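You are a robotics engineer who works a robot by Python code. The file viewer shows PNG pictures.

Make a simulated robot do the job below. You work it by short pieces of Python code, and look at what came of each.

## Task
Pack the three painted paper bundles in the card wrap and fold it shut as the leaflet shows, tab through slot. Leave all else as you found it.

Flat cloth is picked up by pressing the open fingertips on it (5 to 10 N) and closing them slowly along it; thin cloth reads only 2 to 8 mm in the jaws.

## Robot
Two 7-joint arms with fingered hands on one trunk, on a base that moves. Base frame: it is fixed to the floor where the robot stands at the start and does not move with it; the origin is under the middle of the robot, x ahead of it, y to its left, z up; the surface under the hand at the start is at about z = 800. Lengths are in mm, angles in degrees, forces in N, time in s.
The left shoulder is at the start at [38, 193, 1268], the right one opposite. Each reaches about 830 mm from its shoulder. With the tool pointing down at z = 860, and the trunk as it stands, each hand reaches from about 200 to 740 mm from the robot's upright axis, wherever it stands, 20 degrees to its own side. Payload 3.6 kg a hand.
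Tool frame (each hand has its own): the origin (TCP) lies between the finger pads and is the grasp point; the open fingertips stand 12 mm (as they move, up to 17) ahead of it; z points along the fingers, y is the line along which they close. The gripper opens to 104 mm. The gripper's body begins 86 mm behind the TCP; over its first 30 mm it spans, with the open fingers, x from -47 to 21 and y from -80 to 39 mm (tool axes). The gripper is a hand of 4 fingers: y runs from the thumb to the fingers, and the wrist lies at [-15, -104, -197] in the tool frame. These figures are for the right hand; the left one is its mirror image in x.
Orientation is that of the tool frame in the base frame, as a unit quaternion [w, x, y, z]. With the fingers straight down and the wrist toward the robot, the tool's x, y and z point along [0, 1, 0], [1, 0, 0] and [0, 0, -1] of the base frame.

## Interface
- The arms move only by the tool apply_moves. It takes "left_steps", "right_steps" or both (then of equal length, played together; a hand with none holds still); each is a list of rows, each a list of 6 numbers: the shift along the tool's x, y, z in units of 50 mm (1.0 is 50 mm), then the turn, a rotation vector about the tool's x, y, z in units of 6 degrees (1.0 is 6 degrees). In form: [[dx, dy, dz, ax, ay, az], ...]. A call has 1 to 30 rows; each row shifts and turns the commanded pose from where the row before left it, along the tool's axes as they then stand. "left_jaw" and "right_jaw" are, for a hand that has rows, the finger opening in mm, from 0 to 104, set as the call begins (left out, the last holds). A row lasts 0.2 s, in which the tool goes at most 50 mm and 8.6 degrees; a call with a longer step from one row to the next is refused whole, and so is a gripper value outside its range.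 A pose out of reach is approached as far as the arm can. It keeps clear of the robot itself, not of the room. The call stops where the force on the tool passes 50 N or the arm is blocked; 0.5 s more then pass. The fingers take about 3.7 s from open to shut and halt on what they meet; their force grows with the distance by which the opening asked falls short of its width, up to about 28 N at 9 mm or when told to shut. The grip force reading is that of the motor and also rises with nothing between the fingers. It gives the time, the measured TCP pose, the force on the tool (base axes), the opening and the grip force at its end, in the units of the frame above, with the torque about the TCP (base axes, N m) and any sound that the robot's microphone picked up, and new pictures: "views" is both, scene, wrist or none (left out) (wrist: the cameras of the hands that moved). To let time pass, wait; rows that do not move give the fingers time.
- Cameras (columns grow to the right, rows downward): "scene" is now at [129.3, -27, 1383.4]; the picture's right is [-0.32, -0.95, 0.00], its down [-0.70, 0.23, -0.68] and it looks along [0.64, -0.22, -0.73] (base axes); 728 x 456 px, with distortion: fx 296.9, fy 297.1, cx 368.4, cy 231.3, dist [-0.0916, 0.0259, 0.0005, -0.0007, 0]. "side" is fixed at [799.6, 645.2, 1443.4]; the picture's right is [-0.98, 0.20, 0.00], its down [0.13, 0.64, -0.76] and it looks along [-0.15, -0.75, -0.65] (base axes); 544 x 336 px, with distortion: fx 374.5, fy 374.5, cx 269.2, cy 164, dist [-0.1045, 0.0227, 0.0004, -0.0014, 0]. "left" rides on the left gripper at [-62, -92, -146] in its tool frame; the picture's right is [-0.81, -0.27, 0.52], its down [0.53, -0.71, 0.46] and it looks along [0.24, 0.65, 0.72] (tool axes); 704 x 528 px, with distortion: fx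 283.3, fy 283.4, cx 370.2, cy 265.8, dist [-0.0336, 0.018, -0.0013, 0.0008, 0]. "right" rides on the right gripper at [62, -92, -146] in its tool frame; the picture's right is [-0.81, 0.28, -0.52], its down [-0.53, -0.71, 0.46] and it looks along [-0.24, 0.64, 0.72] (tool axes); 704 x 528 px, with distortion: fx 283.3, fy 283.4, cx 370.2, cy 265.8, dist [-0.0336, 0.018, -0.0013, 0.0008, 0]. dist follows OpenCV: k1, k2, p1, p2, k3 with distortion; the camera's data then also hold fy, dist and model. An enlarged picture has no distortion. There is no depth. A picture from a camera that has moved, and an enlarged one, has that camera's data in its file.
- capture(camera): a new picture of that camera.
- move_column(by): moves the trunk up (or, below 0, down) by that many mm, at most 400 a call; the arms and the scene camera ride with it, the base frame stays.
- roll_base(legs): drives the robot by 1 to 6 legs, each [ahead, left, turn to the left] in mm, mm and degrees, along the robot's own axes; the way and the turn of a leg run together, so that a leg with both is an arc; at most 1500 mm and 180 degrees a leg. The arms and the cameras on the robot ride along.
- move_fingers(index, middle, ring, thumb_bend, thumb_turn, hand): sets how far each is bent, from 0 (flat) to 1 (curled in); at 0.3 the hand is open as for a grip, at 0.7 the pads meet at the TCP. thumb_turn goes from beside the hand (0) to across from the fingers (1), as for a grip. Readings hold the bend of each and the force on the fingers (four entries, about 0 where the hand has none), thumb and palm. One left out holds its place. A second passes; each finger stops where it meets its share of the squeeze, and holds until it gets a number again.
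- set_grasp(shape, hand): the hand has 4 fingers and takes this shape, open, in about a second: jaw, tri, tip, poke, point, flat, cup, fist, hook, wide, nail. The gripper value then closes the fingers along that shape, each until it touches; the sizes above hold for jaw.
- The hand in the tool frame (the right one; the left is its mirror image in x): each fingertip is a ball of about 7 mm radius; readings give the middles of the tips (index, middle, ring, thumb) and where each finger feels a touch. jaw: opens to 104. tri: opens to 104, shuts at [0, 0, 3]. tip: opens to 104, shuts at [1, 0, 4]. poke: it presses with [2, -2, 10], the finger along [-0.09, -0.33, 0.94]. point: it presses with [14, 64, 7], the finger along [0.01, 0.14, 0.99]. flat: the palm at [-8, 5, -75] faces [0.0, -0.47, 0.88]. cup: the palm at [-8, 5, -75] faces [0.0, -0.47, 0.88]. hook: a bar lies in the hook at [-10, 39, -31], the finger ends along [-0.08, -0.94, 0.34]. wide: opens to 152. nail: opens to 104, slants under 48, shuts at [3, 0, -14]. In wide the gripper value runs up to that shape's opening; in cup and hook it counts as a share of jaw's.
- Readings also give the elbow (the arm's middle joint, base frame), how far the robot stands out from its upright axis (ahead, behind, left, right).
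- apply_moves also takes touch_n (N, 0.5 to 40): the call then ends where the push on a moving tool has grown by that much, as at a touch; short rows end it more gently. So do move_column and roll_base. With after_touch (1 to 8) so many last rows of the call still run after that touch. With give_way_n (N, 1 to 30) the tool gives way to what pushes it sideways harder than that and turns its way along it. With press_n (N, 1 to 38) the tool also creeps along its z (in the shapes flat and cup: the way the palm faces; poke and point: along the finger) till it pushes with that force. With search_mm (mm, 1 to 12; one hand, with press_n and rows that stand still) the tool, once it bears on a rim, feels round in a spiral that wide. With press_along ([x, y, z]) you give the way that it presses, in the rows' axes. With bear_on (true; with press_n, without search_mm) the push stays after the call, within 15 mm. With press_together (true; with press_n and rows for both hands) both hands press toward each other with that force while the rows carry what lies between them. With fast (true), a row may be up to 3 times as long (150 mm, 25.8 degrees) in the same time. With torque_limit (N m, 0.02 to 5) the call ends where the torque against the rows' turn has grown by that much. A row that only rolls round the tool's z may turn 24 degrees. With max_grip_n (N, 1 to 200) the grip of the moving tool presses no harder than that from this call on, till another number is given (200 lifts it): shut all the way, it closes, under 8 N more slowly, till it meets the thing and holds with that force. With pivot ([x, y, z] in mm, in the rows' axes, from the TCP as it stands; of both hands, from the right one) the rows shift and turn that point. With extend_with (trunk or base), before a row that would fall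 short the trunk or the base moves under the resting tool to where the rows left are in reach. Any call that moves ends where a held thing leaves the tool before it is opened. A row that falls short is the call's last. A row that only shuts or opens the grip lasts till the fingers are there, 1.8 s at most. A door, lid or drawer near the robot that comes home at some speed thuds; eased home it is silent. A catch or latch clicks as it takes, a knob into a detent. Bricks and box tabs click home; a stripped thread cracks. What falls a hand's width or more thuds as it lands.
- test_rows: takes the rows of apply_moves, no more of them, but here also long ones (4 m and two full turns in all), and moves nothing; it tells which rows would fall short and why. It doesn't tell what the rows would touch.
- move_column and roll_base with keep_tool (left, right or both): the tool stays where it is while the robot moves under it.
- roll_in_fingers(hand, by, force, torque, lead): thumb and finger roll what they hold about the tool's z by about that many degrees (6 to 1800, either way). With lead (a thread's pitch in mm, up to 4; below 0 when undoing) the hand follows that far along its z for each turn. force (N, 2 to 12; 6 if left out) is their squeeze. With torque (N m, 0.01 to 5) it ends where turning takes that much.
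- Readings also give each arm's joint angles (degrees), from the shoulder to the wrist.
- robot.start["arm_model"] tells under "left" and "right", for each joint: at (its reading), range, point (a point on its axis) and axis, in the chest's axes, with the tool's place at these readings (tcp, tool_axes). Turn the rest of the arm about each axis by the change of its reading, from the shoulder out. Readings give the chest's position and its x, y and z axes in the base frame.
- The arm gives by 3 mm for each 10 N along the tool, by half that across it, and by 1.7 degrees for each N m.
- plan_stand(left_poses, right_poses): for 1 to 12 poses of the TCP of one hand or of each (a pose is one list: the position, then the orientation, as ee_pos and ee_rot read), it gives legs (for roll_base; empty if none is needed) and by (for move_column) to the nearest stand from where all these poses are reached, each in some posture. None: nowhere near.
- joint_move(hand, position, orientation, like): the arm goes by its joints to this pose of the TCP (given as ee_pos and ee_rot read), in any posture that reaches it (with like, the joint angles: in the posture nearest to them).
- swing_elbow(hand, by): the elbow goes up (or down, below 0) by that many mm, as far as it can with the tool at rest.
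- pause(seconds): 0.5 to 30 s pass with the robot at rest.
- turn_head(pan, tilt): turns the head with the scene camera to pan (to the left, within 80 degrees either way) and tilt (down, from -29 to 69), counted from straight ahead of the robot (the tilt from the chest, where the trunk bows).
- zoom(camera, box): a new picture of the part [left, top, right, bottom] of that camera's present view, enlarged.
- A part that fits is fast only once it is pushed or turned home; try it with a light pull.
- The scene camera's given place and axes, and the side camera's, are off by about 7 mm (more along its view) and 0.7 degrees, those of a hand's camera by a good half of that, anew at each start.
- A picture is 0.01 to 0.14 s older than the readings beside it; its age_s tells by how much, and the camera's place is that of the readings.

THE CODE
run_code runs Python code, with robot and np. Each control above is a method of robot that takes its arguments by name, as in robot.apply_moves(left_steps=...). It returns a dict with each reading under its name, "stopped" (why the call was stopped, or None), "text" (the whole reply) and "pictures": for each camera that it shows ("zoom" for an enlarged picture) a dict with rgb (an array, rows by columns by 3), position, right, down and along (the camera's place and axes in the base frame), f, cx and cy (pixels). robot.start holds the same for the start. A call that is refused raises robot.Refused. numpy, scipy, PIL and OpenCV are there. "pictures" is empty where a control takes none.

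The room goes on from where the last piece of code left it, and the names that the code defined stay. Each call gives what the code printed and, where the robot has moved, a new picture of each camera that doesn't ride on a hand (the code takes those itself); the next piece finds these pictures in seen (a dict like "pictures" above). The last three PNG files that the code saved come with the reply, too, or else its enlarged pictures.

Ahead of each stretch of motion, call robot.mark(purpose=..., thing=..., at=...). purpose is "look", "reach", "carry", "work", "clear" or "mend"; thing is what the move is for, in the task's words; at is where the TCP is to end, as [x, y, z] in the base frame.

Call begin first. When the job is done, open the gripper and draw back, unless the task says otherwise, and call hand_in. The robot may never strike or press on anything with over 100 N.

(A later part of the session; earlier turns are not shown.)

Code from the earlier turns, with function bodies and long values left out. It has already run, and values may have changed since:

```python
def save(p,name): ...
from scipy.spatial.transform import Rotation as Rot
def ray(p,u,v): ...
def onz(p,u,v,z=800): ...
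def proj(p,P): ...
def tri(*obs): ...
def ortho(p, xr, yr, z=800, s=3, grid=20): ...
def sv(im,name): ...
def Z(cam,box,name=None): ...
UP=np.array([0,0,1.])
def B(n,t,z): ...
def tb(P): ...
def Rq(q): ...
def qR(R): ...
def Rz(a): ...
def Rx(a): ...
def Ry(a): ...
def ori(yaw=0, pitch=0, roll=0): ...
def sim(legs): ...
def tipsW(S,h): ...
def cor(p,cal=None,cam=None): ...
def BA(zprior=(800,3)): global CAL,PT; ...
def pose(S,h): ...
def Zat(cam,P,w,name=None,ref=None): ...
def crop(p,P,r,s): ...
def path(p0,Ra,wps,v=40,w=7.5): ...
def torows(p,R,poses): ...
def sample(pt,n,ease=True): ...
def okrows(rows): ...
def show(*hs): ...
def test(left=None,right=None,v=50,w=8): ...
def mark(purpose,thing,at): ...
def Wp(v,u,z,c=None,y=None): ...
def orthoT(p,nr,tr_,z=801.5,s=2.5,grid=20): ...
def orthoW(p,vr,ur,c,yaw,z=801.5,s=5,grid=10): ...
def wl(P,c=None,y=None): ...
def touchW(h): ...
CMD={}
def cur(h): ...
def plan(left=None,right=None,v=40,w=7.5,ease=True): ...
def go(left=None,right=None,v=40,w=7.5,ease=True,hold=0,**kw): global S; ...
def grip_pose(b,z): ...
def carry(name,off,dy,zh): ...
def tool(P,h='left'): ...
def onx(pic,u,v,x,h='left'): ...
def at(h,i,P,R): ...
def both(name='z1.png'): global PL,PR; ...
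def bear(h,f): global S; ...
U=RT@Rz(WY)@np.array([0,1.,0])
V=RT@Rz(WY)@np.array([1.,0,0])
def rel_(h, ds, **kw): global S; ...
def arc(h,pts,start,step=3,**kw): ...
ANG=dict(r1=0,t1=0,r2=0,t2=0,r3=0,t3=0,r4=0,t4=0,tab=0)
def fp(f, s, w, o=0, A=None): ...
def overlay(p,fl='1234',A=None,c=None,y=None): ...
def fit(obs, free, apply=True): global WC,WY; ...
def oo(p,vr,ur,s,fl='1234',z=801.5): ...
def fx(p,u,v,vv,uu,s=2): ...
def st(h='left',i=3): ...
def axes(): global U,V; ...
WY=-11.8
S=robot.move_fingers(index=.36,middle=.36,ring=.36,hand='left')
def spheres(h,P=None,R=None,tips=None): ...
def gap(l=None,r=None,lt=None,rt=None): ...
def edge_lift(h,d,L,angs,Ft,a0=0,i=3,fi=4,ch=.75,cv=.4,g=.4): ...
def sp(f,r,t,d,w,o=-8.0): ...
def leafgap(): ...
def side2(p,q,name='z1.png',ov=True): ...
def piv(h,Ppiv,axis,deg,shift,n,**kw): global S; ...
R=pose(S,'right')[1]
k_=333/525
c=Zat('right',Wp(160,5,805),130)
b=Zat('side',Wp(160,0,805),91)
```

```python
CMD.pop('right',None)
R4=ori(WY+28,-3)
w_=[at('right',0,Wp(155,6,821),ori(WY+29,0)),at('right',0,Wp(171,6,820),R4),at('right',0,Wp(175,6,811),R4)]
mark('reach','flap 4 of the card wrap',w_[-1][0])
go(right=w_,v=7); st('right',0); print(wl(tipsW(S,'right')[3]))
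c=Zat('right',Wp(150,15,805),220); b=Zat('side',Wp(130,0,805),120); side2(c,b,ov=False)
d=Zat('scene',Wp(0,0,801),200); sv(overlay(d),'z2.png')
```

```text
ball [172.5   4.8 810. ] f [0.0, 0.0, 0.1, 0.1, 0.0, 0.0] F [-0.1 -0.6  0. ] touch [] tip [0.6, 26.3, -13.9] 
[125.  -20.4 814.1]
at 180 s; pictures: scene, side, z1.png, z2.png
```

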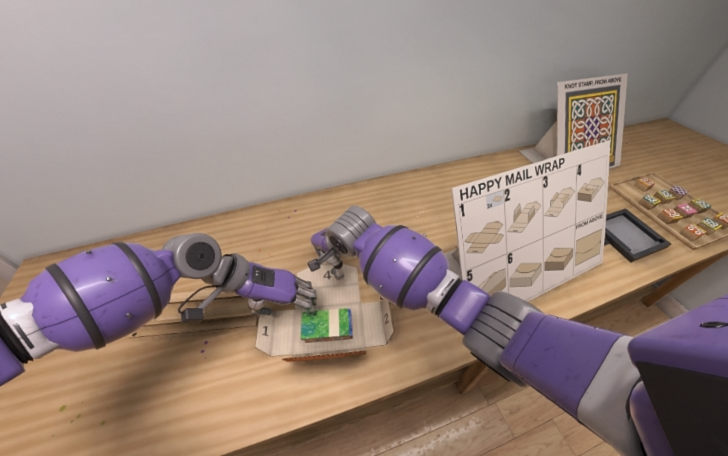

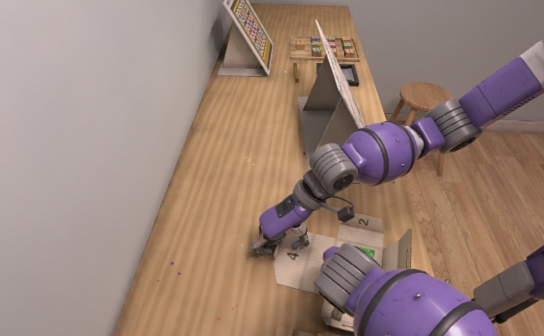

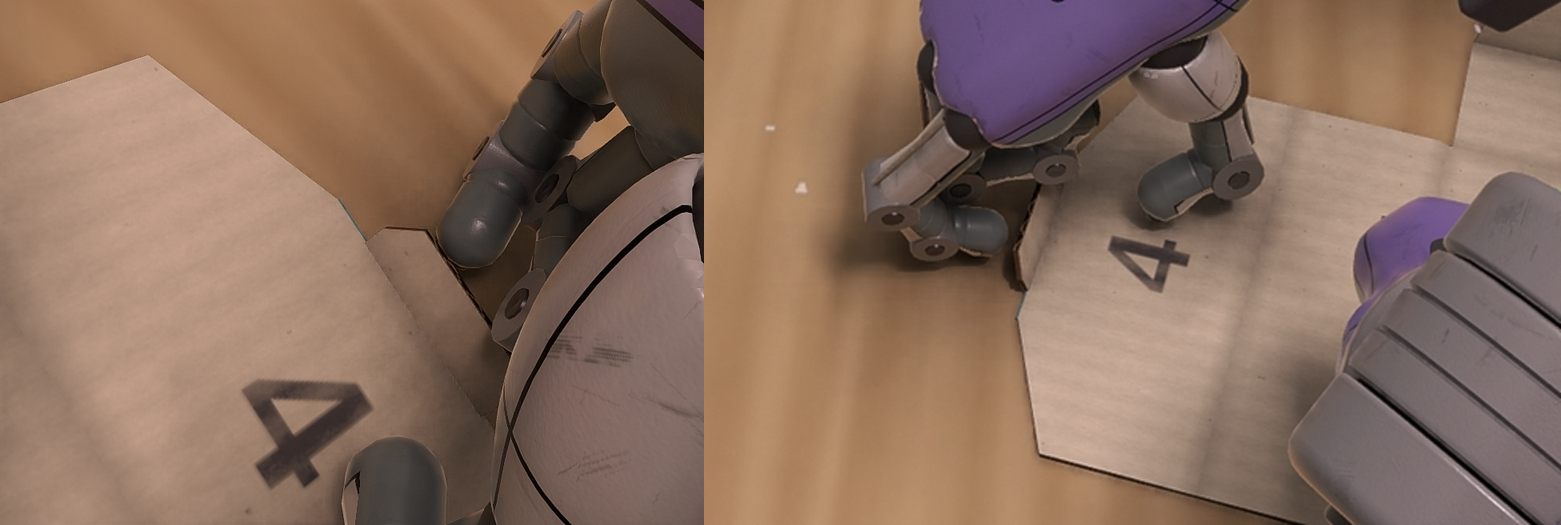

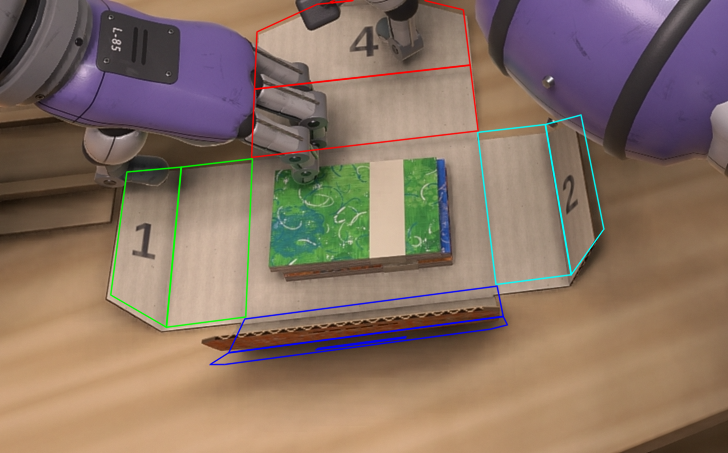

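```python
k_=b['rgb'].shape[0]/525; ANG.update(tab=65)
def sb(u,v): return (b,(u-704)*k_,v*k_)
fit([(c,149,56,'4',94.7,71,.75),(c,337,198,'4',112.8,30,.75),(c,426,231,'4',125.8,15,.75),(c,385,228,'4',118.8,20,.75),sb(1039,454)+('4',94.7,71,.75),sb(1018,319)+('4',112.8,30,.75),sb(1452,146)+('4',0,-70.5,.75),sb(1018,252)+('4',125.8,15,.75),
     (d,162,331,'1',43.5,-48.7,.75),(d,106,299,'1',78,-36.5,.75),(d,568,285,'2',43.5,-48.7,.75),(d,601,239,'2',78,-36.5,.75),(d,202,341,'3',89,71,0),(d,219,336,'3',97.3,62.5,0),(d,497,307,'3',89,-71,0)],['tab','t1','t2','r3','pose']); axes()
print(wl(tipsW(S,'right')))
```

```text
{'tab': 67.4, 't1': 40.7, 't2': 57.1, 'r3': 59.2} [458.4 398.2] -13.07 res mm [0.4 0.2 0.7 0.6 0.5 0.4 1.  0.4 0.2 0.  1.2 1.1 0.5 1.2 1.4]
[[177.1   7.4 810. ]
 [158.  -14.3 844. ]
 [162.6 -29.5 852.8]
 [130.  -18.7 814.1]]
at 180 s; pictures: none, as the robot has not moved
```

```python
CMD.pop('right',None)
p,R=pose(S,'right')
mark('work','flap 4 of the card wrap',at('right',0,Wp(110,7,870),R4)[0])
rel_('right',[-V*2.5-UP*1.0,-V*2.5-UP*.8]+[-V*2.2]*4,press_n=1.5,press_along=[float(x) for x in R.T@(-UP)])
st('right',0)
f=(Rz(-WY)@tb(S['right_contact_force']))[0]
if f<5:
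    rel_('right',[-V*(6.3-f)*0.45]*2,press_n=1.5,press_along=[float(x) for x in R.T@(-UP)]); st('right',0)
if (Rz(-WY)@tb(S['right_contact_force']))[0]>3.8:
    edge_lift('right',V,64,[9,18,27,36],6.5,i=0,fi=0)
print(gap(),leafgap())
c=Zat('right',Wp(140,15,820),260); b=Zat('side',Wp(120,0,815),130); side2(c,b)
```

```text
ball [166.4   8.5 807.3] f [4.5, 0.1, 0.0, 0.0, 0.0, 0.0] F [ 2.2 -0.2  3.7] touch [[160.7, 10.2, 801.4]] tip [0.6, 28.1, -14.5] 
ball [165.8  10.1 807.9] f [7.4, 0.1, 0.1, 0.0, 0.1, 0.0] F [ 6.3 -0.6  3.3] touch [[160.8, 11.1, 802.1]] tip [1.4, 29.8, -12.9] 
9 0 ball [165.1   7.  815.9] f [7.9, 0.1, 0.0, 0.0, 0.1, 0.0] F [ 7.6 -0.1  1. ] touch [[160.7, 8.1, 808.4]] tip [0.3, 28.0, -13.6] 
18 0.6 ball [163.2   8.5 828.9] f [8.6, 0.0, 0.0, 0.1, 0.1, 0.0] F [ 9.6 -1.1  1. ] touch [[156.9, 10.0, 822.1]] tip [1.4, 28.1, -14.2] 
27 0.8 ball [158.9   9.1 837.1] f [8.1, 0.0, 0.0, 0.1, 0.0, 0.0] F [ 8.3 -0.8  1.4] touch [[152.9, 10.0, 828.8]] tip [1.4, 28.1, -14.2] 
36 0.6 ball [154.9   7.5 844.9] f [7.2, 0.0, 0.0, 0.0, 0.0, 0.0] F [ 7.1 -0.3  2.5] touch [[148.5, 8.5, 838.0]] tip [1.4, 28.1, -14.2] 
(49.7, 'f2', 'thumb') (70, 'arm0.38')
at 186 s; pictures: scene, side, z1.png
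```

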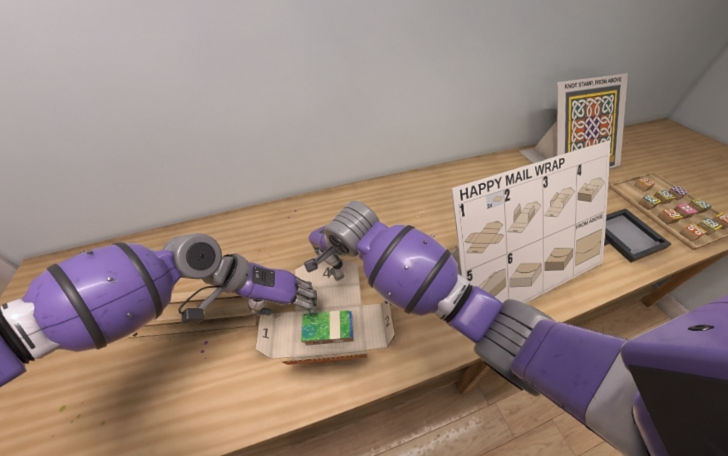

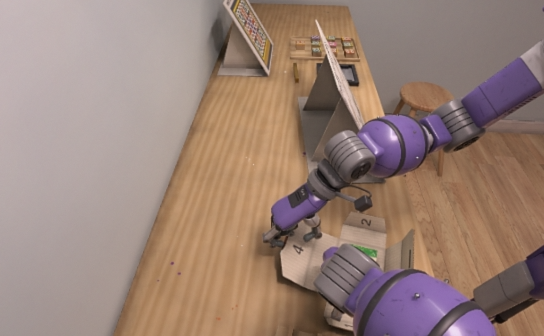

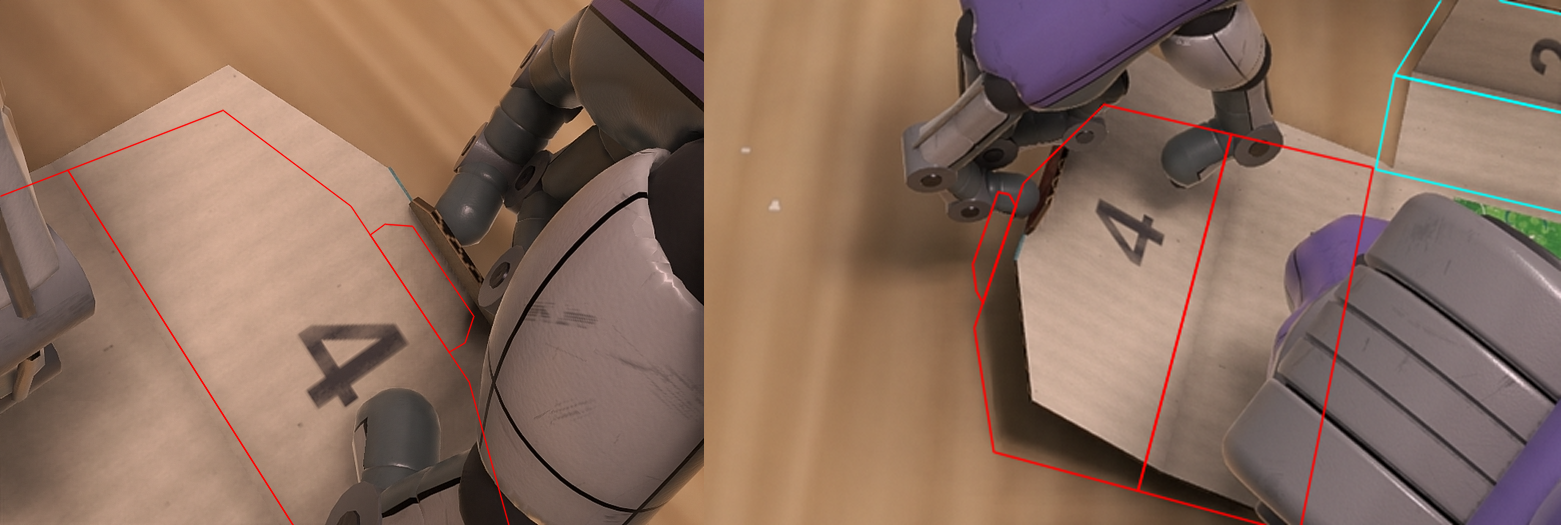

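```python
k_=b['rgb'].shape[0]/525; ANG.update(r4=12,t4=12)
fit([(c,229,65,'4',94.7,71,.75),(c,388,167,'4',112.8,30,.75),sb(1033,399)+('4',94.7,71,.75),sb(1019,258)+('4',112.8,30,.75),sb(1393,166)+('4',0,-70.5,.75),sb(1409,82)+('2',43.5,48.7,.75),sb(1163,472)+('4',49.3,71,.75)],['r4','t4','pose']); axes()
print([gap(r=at('right',0,Wp(49.7+112*np.cos(np.radians(a_))+6,8,808+112*np.sin(np.radians(a_))),R4)) for a_ in (30,50,65,75)])
edge_lift('right',V,112,[29,38,47,56,66],5.5,a0=20,i=0,fi=0,ch=.75,cv=.5)
print(gap(),leafgap())
c=Zat('right',Wp(100,15,850),400); b=Zat('side',Wp(90,0,835),150); side2(c,b)
```

```text
{'r4': 12.7, 't4': 13.8} [452.9 399.1] -13.43 res mm [0.5 0.2 0.1 0.4 1.2 2.7 0.3]
[(48.4, 'f2', 'thumb'), (41.3, 'f2', 'thumbtip'), (40.5, 'f2', 'f0tip'), (31.8, 'f2', 'f0tip')]
29 0.7 ball [151.6  10.  860.6] f [6.0, 0.0, 0.0, 0.1, 0.0, 0.0] F [ 4.7 -1.   0.8] touch [[146.1, 10.2, 853.6]] tip [1.9, 26.0, -14.4] 
38 0.2 ball [143.9   9.9 874.4] f [5.3, 0.0, 0.0, 0.0, 0.1, 0.0] F [ 4.2 -0.9  1.6] touch [[138.3, 11.0, 868.2]] tip [1.5, 27.5, -13.7] 
47 -0.1 ball [132.6   9.5 887.2] f [4.5, 0.0, 0.1, 0.0, 0.0, 0.2] F [ 4.1 -0.5  2. ] touch [[126.9, 10.4, 879.4]] tip [1.5, 27.5, -13.7] 
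56 -0.4 ball [119.8   9.6 898. ] f [3.8, 0.0, 0.0, 0.1, 0.0, 0.1] F [ 2.6 -0.5  2.1] touch [[113.9, 10.7, 891.5]] tip [1.5, 27.5, -13.7] 
66 -0.7 ball [102.   10.7 906.2] f [5.0, 0.1, 0.0, 0.1, 0.0, 0.1] F [ 2.2 -0.4  3.4] touch [[97.4, 10.7, 899.9]] tip [1.5, 27.5, -13.7] 
(37.3, 'f2', 'f0tip') (106, 'arm0.38')
at 190 s; pictures: scene, side, z1.png
```

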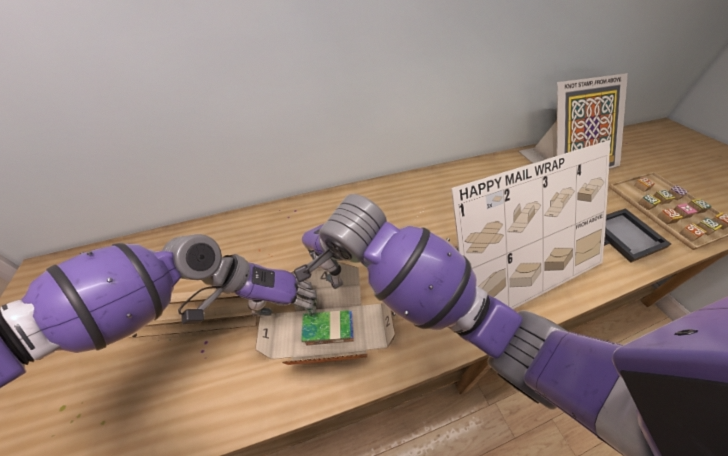

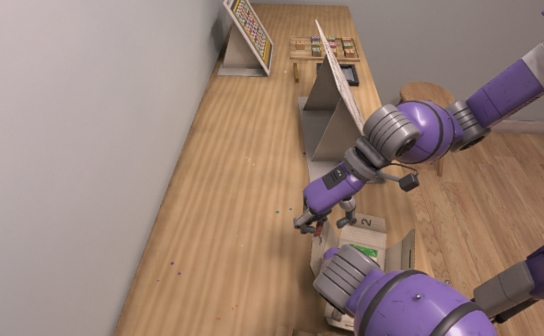

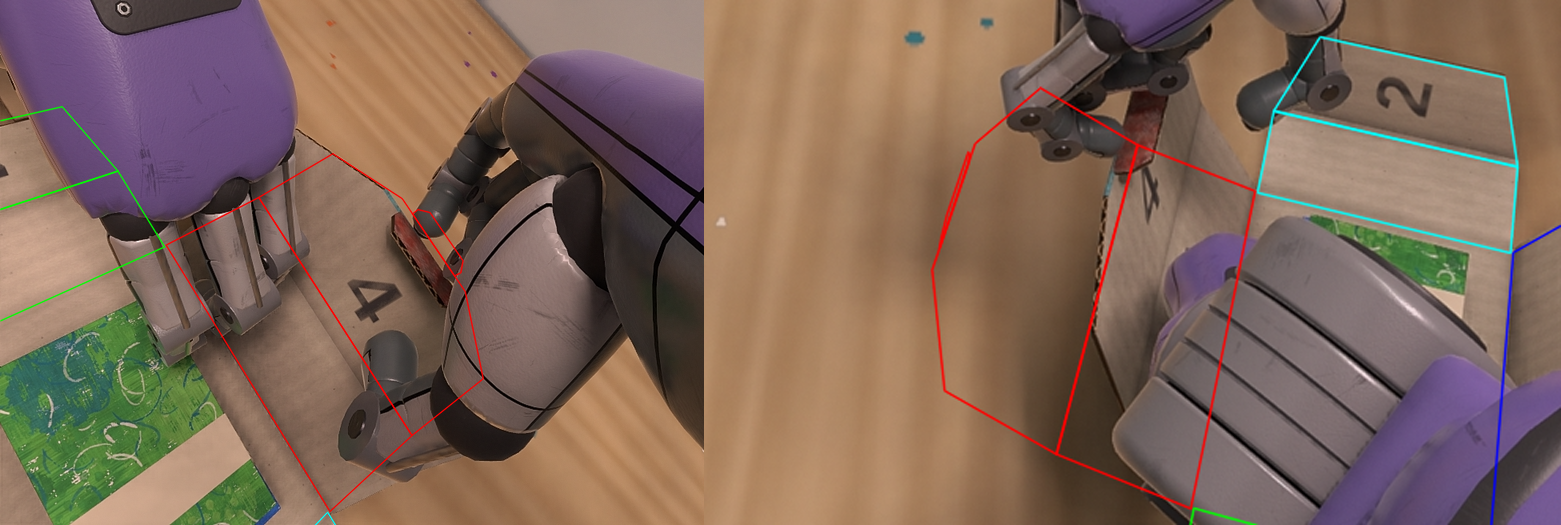

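```python
arc('right',[(95,10,893),(92,10,885)],(97,10,900),step=4); st('right',0)
if S['right_finger forces'][0]>0.5:
    arc('right',[(86,10,872)],(92,10,885),step=4); st('right',0)
print(gap(),leafgap())
ANG.update(r4=20,t4=80)
c=Zat('right',Wp(90,15,850),400); b=Zat('side',Wp(90,0,835),150); side2(c,b)
```

```text
ball [ 95.3  10.7 892.6] f [3.3, 0.0, 0.0, 0.0, 0.0, 0.0] F [ 0.8 -0.7  1.9] touch [[89.3, 11.0, 885.1]] tip [1.5, 27.5, -13.7] 
ball [ 89.9   9.2 878.9] f [3.5, 0.0, 0.0, 0.1, 0.1, 0.1] F [ 0.9 -1.2  1.8] touch [[85.2, 11.2, 872.6]] tip [0.8, 28.0, -13.7] 
(20.5, 'f2', 'f0tip') (109, 'arm0.38')
at 192 s; pictures: scene, side, z1.png
```

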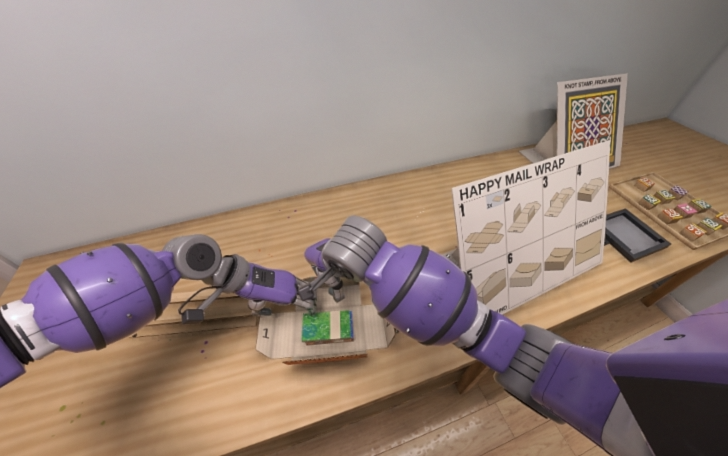

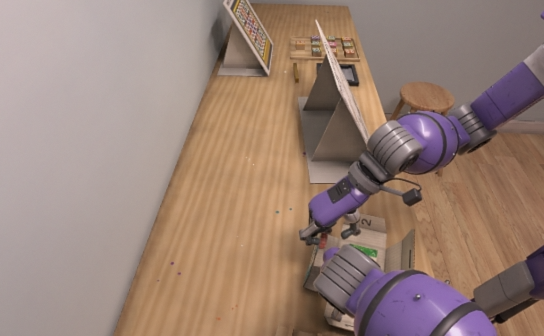

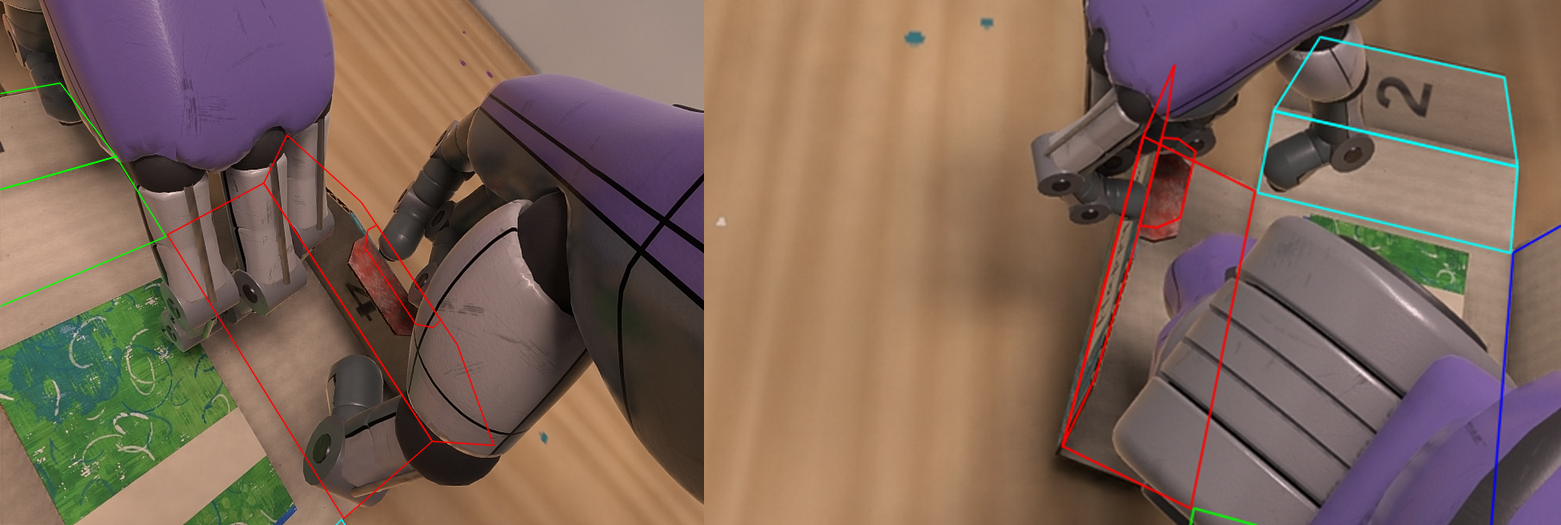

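```python
CMD.clear()
TIPO=[[0,57.7,2.2],[-8.7,-4,-40.1],[-23.9,-6.8,-52.3],[-0.3,-60.5,1.0]]
def atO(P,R): return (P-R@np.array(TIPO[0]),R)
R2=ori(WY+50,-10)
w1=[at('right',0,Wp(112,8,884),R4)+(12,),at('right',0,Wp(136,2,884),R4)+(14,),at('right',0,Wp(135,-15,905),R4)+(18,),at('right',0,Wp(95,-55,910),ori(WY+34,-4))]
w2=[atO(Wp(30,-85,875),ori(WY+45,-8)),atO(Wp(-10,-90,835),R2),atO(Wp(-10,-90,815),R2)+(8,)]
test(right=w1+w2)
print([gap(r=x)[0] for x in w1],[gap(r=x,rt=TIPO)[0] for x in w2])
for x in w1+w2: print('wrist',tb(x[0]+x[1]@np.array([-15,-104,-197])))
print(tb(S['right_elbow']))
```

```text
every row is in reach
right fingertips at the last pose, as now bent (base frame): [[465.0, 185.0, 836.0], [446.0, 166.0, 874.0], [449.0, 151.0, 882.0], [414.0, 165.0, 847.0]]
[31.4, 47.0, 67.7, 79.8] [88.1, 102.7, 102.7]
wrist [ 450.6  331.8 1074. ]
wrist [ 472.5  320.4 1074. ]
wrist [ 467.6  304.1 1095. ]
wrist [ 426.8  266.9 1102.1]
wrist [ 357.4  227.3 1094.8]
wrist [ 331.1  227.5 1059.3]
wrist [ 331.1  227.5 1039.3]
[215.  158.7 993.8]
at 192 s; pictures: scene, side
```

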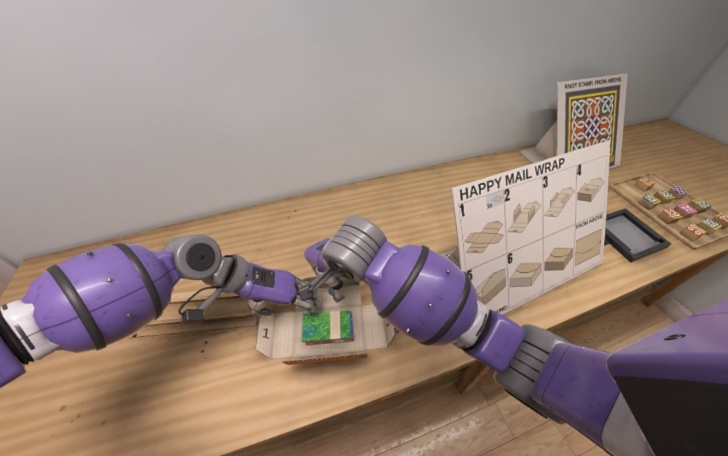

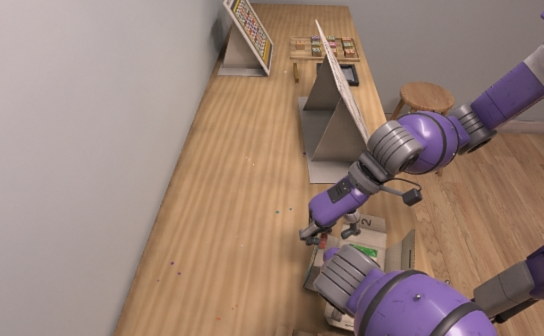

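```python
mark('clear','flap 4 of the card wrap',w1[-1][0])
go(right=w1,v=25); print(leafgap())
mark('reach','card wrap',w2[-1][0])
go(right=w2[:2],v=14,right_jaw=104); print(leafgap())
show('right'); print(S['right_fingertips'])
both(); d=Zat('scene',Wp(0,0,801),220); save(d,'z2.png')
```

```text
(83, 'arm0.38')
(104, 'palm')
t 198.0 stopped None []
right tcp [376.2 279.9 846.2] y [0.79, 0.58, -0.18] z [-0.15, -0.11, -0.98] F [-0.9  0.1  0.4] w 90.9 g 0.1 ff [0.0, 0.0, 0.1, 0.0, 0.0, 0.0]
  tips [[422.1, 312.4, 833.0], [386.0, 276.1, 892.3], [393.3, 262.3, 901.5], [328.4, 244.9, 856.0]] q [17.5, 43.2, -30.9, 127.6, 32.7, -74.0, 9.8] elb [ 118.1   33.6 1032.1]
[[-0.9, 57.7, 2.7], [-8.9, -2.8, -46.4], [-24.4, -6.7, -55.0], [0.1, -60.0, 1.1]]
at 199 s; pictures: scene, side, z1.png, z2.png
```

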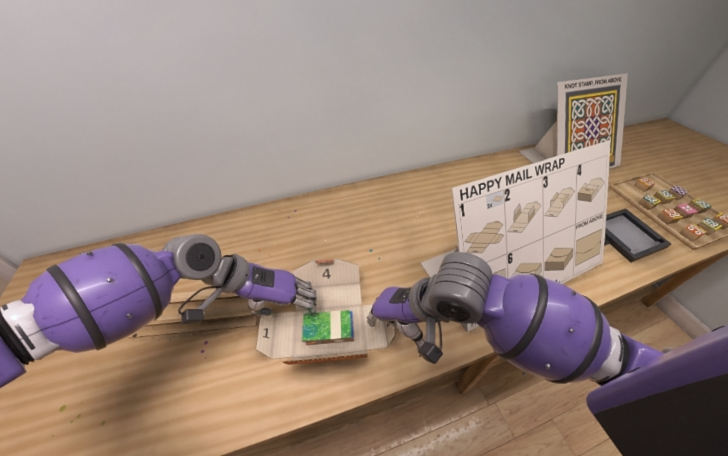

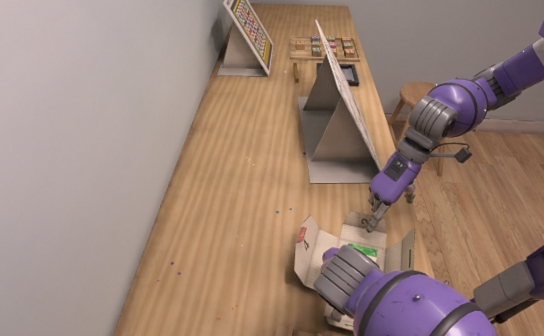

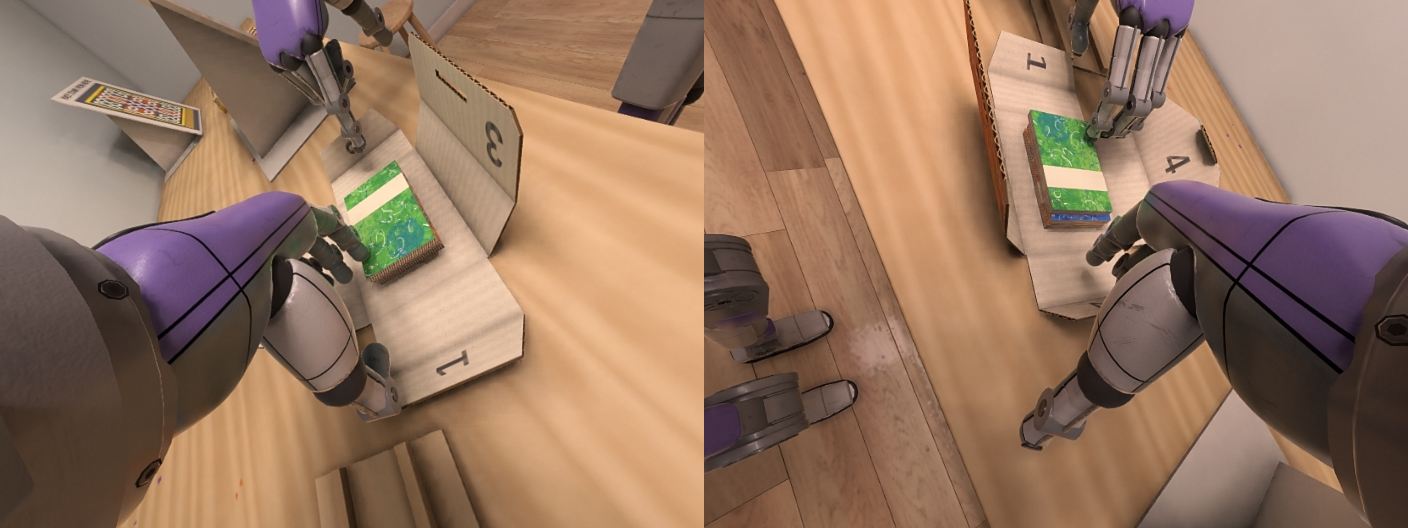

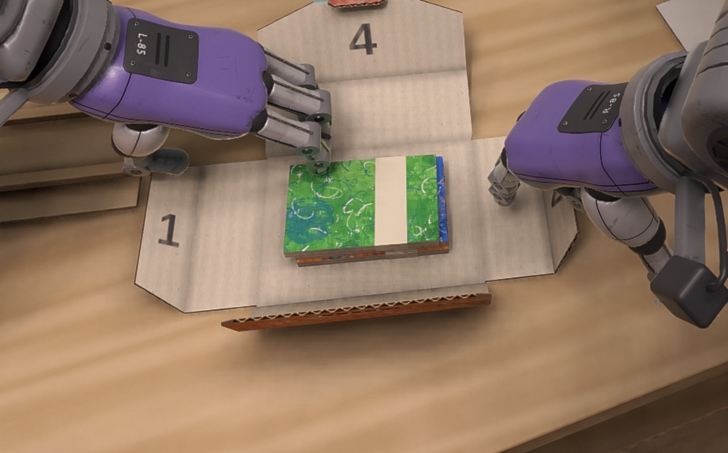

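```python
ANG.update(r4=10,t4=35)
fit([(d,185,312,'1',43.5,-48.7,.75),(d,135,283,'1',78,-36.5,.75),(d,553,273,'2',43.5,-48.7,.75),(d,577,231,'2',78,-36.5,.75),(d,221,323,'3',89,71,0),(d,490,295,'3',89,-71,0),(d,471,139,'4',0,-70.5,.75),(d,257,31,'4',94.7,71,.75),(d,463,14,'4',94.7,-71,.75),(d,467,69,'4',49.3,-71,.75),
     (PL,516,201,'3',46.6,71,0),(PL,523,314,'1',43.5,-48.7,.75)],['t1','t2','r3','t3','r4','t4','pose']); axes()
R2=ori(WY+50,-10)
go(right=[at('right',0,Wp(-8,-90,812.5),R2)],v=10)
mark('work','card wrap',pose(S,'right')[0]); bear('right',7); st('right',0)
CMD.pop('left',None); p,R=pose(S,'left')
def L1(P,pitch,v=None): 
    x=at('left',3,Wp(*P),ori(WY-90,pitch)); return x+(v,) if v else x
w_=[(p+UP*8,R,8),L1((17,150,850),14,20),L1((15,158,830),22,12),L1((15,153,817),22,8)]
sw=[L1((15,143,817),23),L1(sp('1',0,60,29,15),25),L1(sp('1',2,80,27,15),25),L1(sp('1',15,88,23,15),22),L1(sp('1',35,90,20,15,-8.5),18)]
test(left=w_+sw)
mark('reach','flap 1 of the card wrap',w_[-1][0]); go(left=w_); st(); print(wl(tipsW(S,'left')))
a=Zat('left',Wp(0,130,815),300); c=Zat('right',Wp(0,120,815),180); side2(a,c)
```

```text
{'t1': 40.9, 't2': 65.2, 'r3': 56.8, 't3': 19.1, 'r4': 18.4, 't4': 45.6} [452.6 397. ] -13.31 res mm [0.5 0.2 1.4 0.4 0.9 1.4 1.  0.4 0.3 0.2 3.3 2.7]
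ball [ -7.8 -88.5 806.9] f [7.4, 0.1, 0.1, 0.0, 0.0, 0.0] F [-1.6 -2.1  7.7] touch [[-6.5, -82.2, 801.6]] tip [-0.9, 57.7, 2.7] 
every row is in reach
left fingertips at the last pose, as now bent (base frame): [[555.0, 276.0, 853.0], [575.0, 273.0, 846.0], [588.0, 264.0, 849.0], [602.0, 349.0, 841.0]]
ball [ 13.1 154.9 813.3] f [0.0, 0.0, 0.0, 0.0, 1.6, 0.1] F [-1.5 -0.2  1.6] touch [[22.6, 176.1, 804.8]] tip [-1.2, -27.9, -15.0] 
[[  5.3  70.3 830.1]
 [ 25.3  76.2 824.2]
 [ 41.1  75.1 826.5]
 [ 13.1 154.9 813.3]]
at 206 s; pictures: scene, side, z1.png
```

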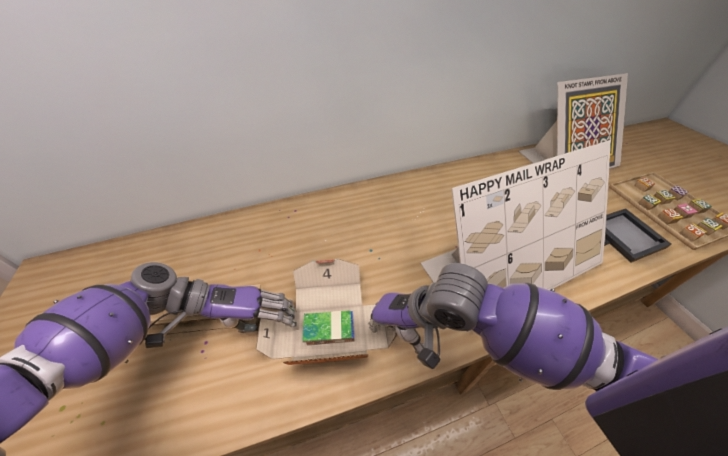

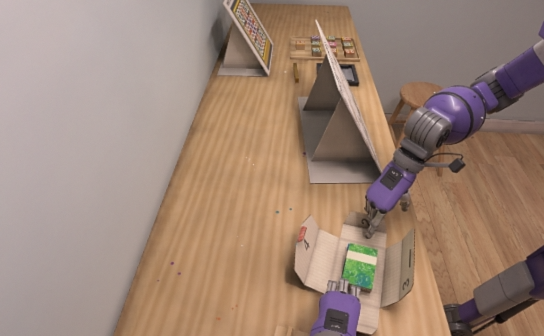

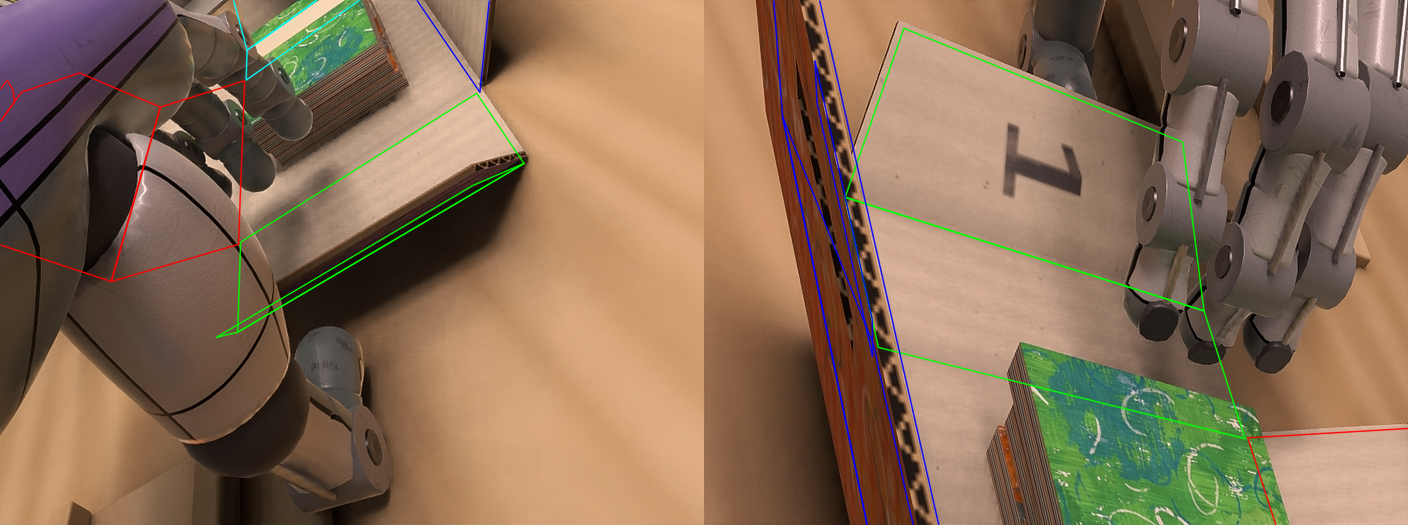

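```python
CMD.pop('left',None)
sw=[L1((13,150,817),22)]+sw
mark('work','flap 1 of the card wrap',L1((20,57,853),0)[0])
go(left=sw,v=7); st(); print(wl(tipsW(S,'left')))
ANG.update(r1=35,t1=90)
a=Zat('left',Wp(0,100,825),330); c=Zat('right',Wp(0,100,825),200); side2(a,c); d=Zat('scene',Wp(0,60,820),160); sv(overlay(d),'z2.png')
```

```text
ball [ 16.5 101.8 846.2] f [0.0, 0.0, 0.0, 0.1, 0.1, 0.1] F [-0.1 -1.2  0.2] touch [] tip [-1.2, -27.9, -15.0] 
[[  8.1  16.7 860. ]
 [ 28.2  22.7 854.3]
 [ 44.   21.4 856.6]
 [ 16.5 101.8 846.2]]
at 211 s; pictures: scene, side, z1.png, z2.png
```

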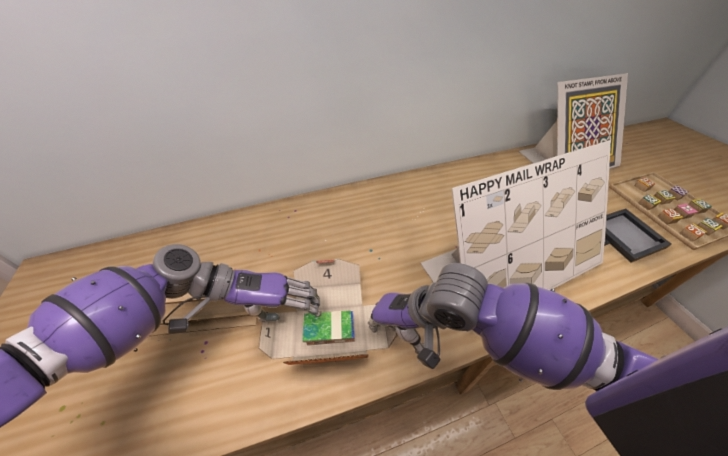

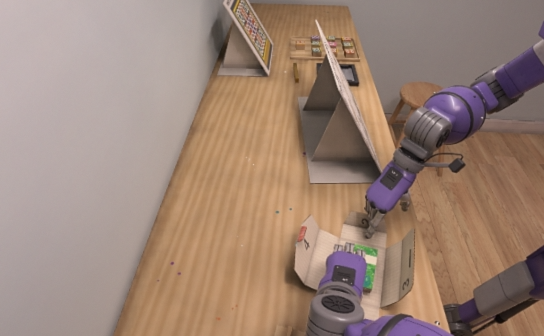

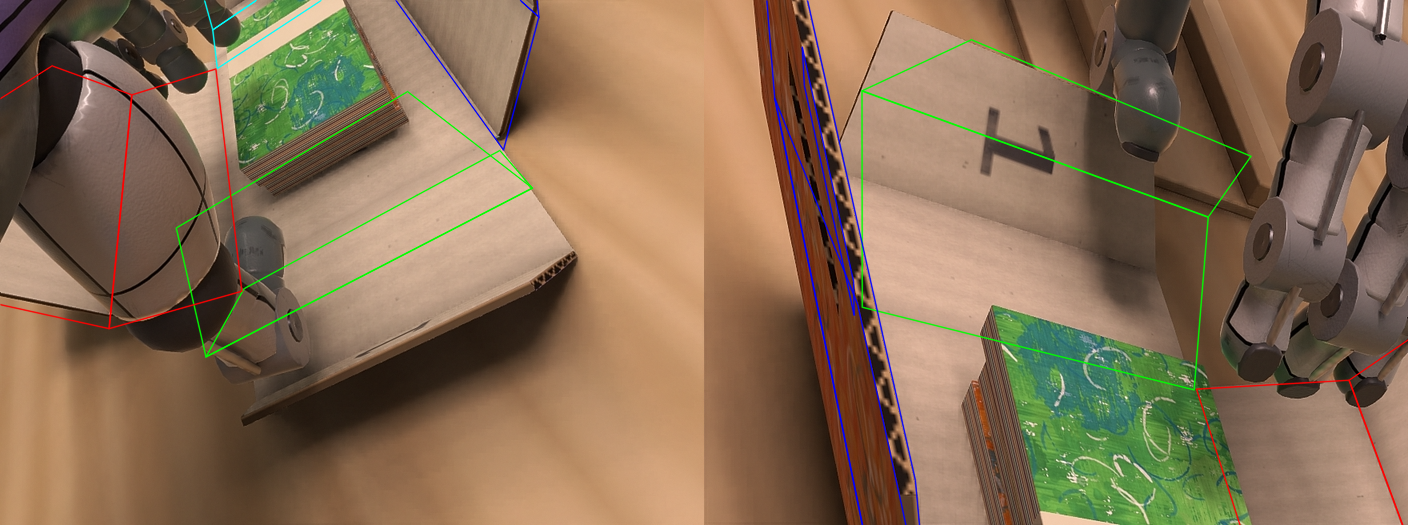

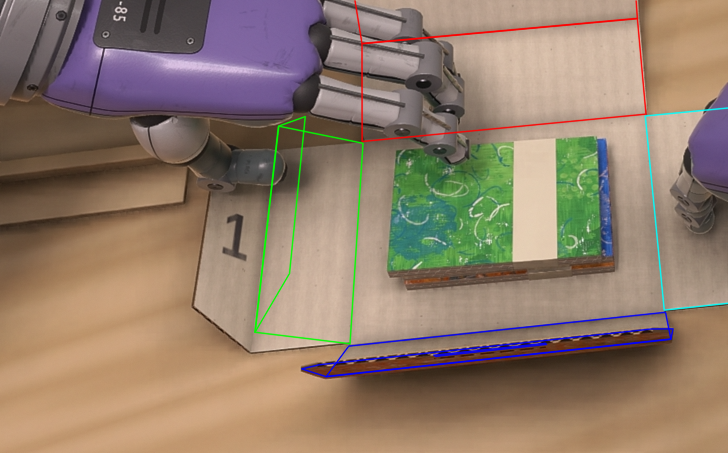

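```python
ANG.update(r1=0,t1=55)
fit([(d,250,352,'1',43.5,-48.7,.75),(d,193,306,'1',78,-36.5,.75),(a,575,254,'1',43.5,-48.7,.75),(a,533,284,'1',78,-36.5,.75),(c,893-704,11,'1',78,-36.5,.75)],['r1','t1'])
RL=ori(WY-90+20,11)
mark('mend','flap 1 of the card wrap',at('left',3,Wp(14,132,810),RL)[0])
S=robot.move_fingers(index=.14,middle=.14,ring=.14,hand='left')
w_=[at('left',3,Wp(14,138,846),ori(WY-80,14)),at('left',3,Wp(12,148,830),RL),at('left',3,Wp(12,141,814),RL)+(8,),at('left',3,Wp(14,134,811),RL)+(6,)]
go(left=w_,v=12); st(); print(S['left_fingertips']); print(wl(tipsW(S,'left')))
a=Zat('left',Wp(0,100,825),330); c=Zat('right',Wp(0,100,825),200); side2(a,c); d=Zat('scene',Wp(0,60,820),160); sv(overlay(d),'z2.png')
```

```text
{'r1': 1.4, 't1': 56.7} [452.6 397. ] -13.31 res mm [0.3 0.9 2.4 1.4 2.2]
ball [ 15.9 135.5 810.2] f [0.1, 0.0, 0.0, 0.0, 0.0, 0.0] F [-0.5  0.2  0.4] touch [] tip [-1.2, -27.9, -15.0] 
[[-9.4, 81.4, -8.7], [11.4, 85.9, -4.1], [30.0, 82.1, -10.3], [-1.2, -27.9, -15.0]]
[[ 44.7  30.7 825.4]
 [ 66.   32.6 821.5]
 [ 82.   43.5 826.6]
 [ 15.9 135.5 810.2]]
at 216 s; pictures: scene, side, z1.png, z2.png
```

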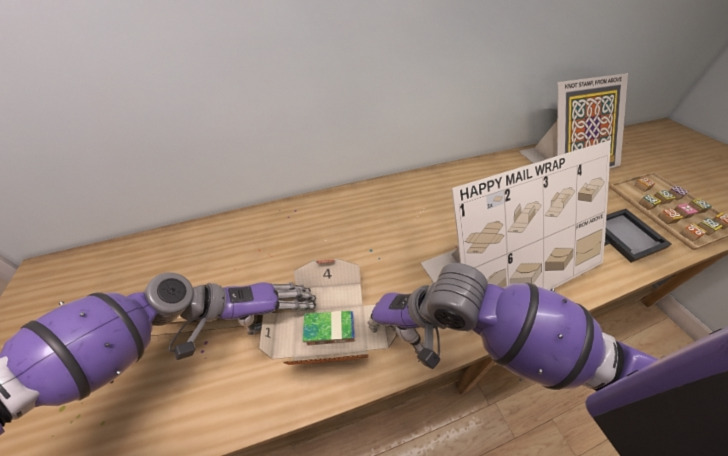

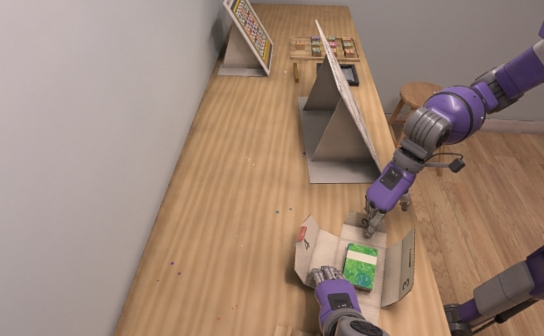

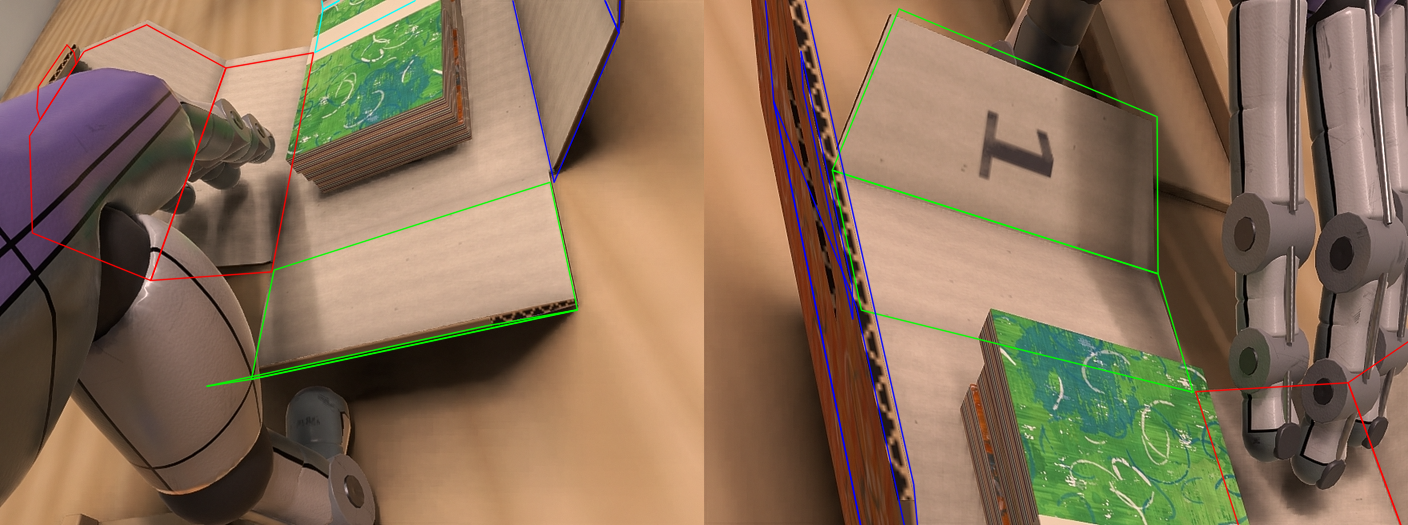

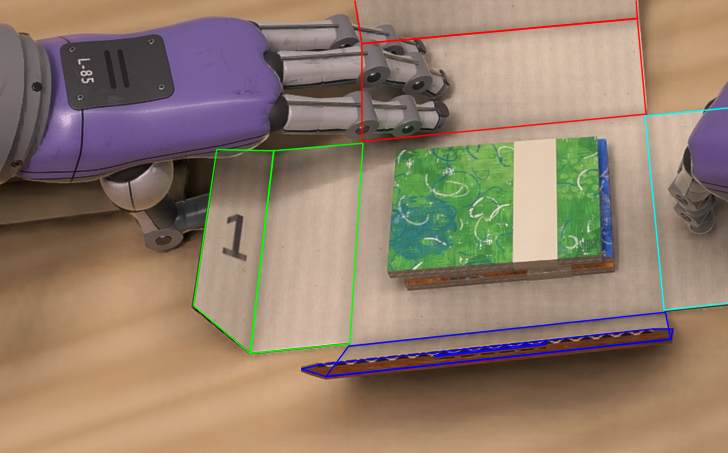

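```python
mark('work','flap 1 of the card wrap',at('left',3,Wp(14,62,850),RL)[0])
bear('right',11)
rel_('left',[-U*4-UP*.4-V*1.5,-U*4-UP*.3-V*1.5,-U*3.5,-U*3,-U*2.5]); st()
for k in range(3):
    f=S['left_finger forces'][4]
    if f>3.8: break
    rel_('left',[-U*min(3,(5-f)*0.9)]); st()
edge_lift('left',U,44,[12,25,40],4.5,ch=1.0)
st('right',0)
ANG.update(r1=38,t1=65)
a=Zat('left',Wp(0,100,825),330); c=Zat('right',Wp(0,100,825),200); side2(a,c)
```

```text
ball [ 13.2 119.2 809.7] f [0.0, 0.0, 0.0, 0.0, 3.0, 0.0] F [-0.4  2.5  0.5] touch [[14.0, 114.4, 809.1]] tip [-1.2, -29.3, -15.5] 
ball [ 13.4 119.4 808.4] f [0.1, 0.0, 0.1, 0.0, 4.5, 0.0] F [1.1 4.9 0. ] touch [[10.9, 111.9, 805.6]] tip [0.1, -30.1, -14.2] 
12 0 ball [ 12.1 116.8 816.5] f [0.0, 0.0, 0.0, 0.1, 3.2, 0.0] F [ 1.   3.  -0.5] touch [[8.9, 109.4, 813.3]] tip [0.1, -30.1, -14.2] 
25 -0.5 ball [ 11.9 115.7 825.2] f [0.1, 0.0, 0.0, 0.0, 2.6, 0.0] F [ 0.5  2.2 -0.7] touch [[9.3, 108.0, 820.6]] tip [0.1, -30.1, -14.2] 
40 -0.8 ball [ 12.5 107.6 836.9] f [0.0, 0.1, 0.1, 0.0, 2.2, 0.0] F [-0.   1.1 -0.5] touch [[9.3, 100.3, 830.5]] tip [-0.4, -29.6, -15.1] 
ball [-11.8 -94.1 808.7] f [11.9, 0.0, 0.1, 0.0, 0.1, 0.0] F [ 1.7 -0.4 12.4] touch [[-12.0, -88.1, 801.0]] tip [0.1, 48.8, 4.5]
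at 222 s; pictures: scene, side, z1.png
```

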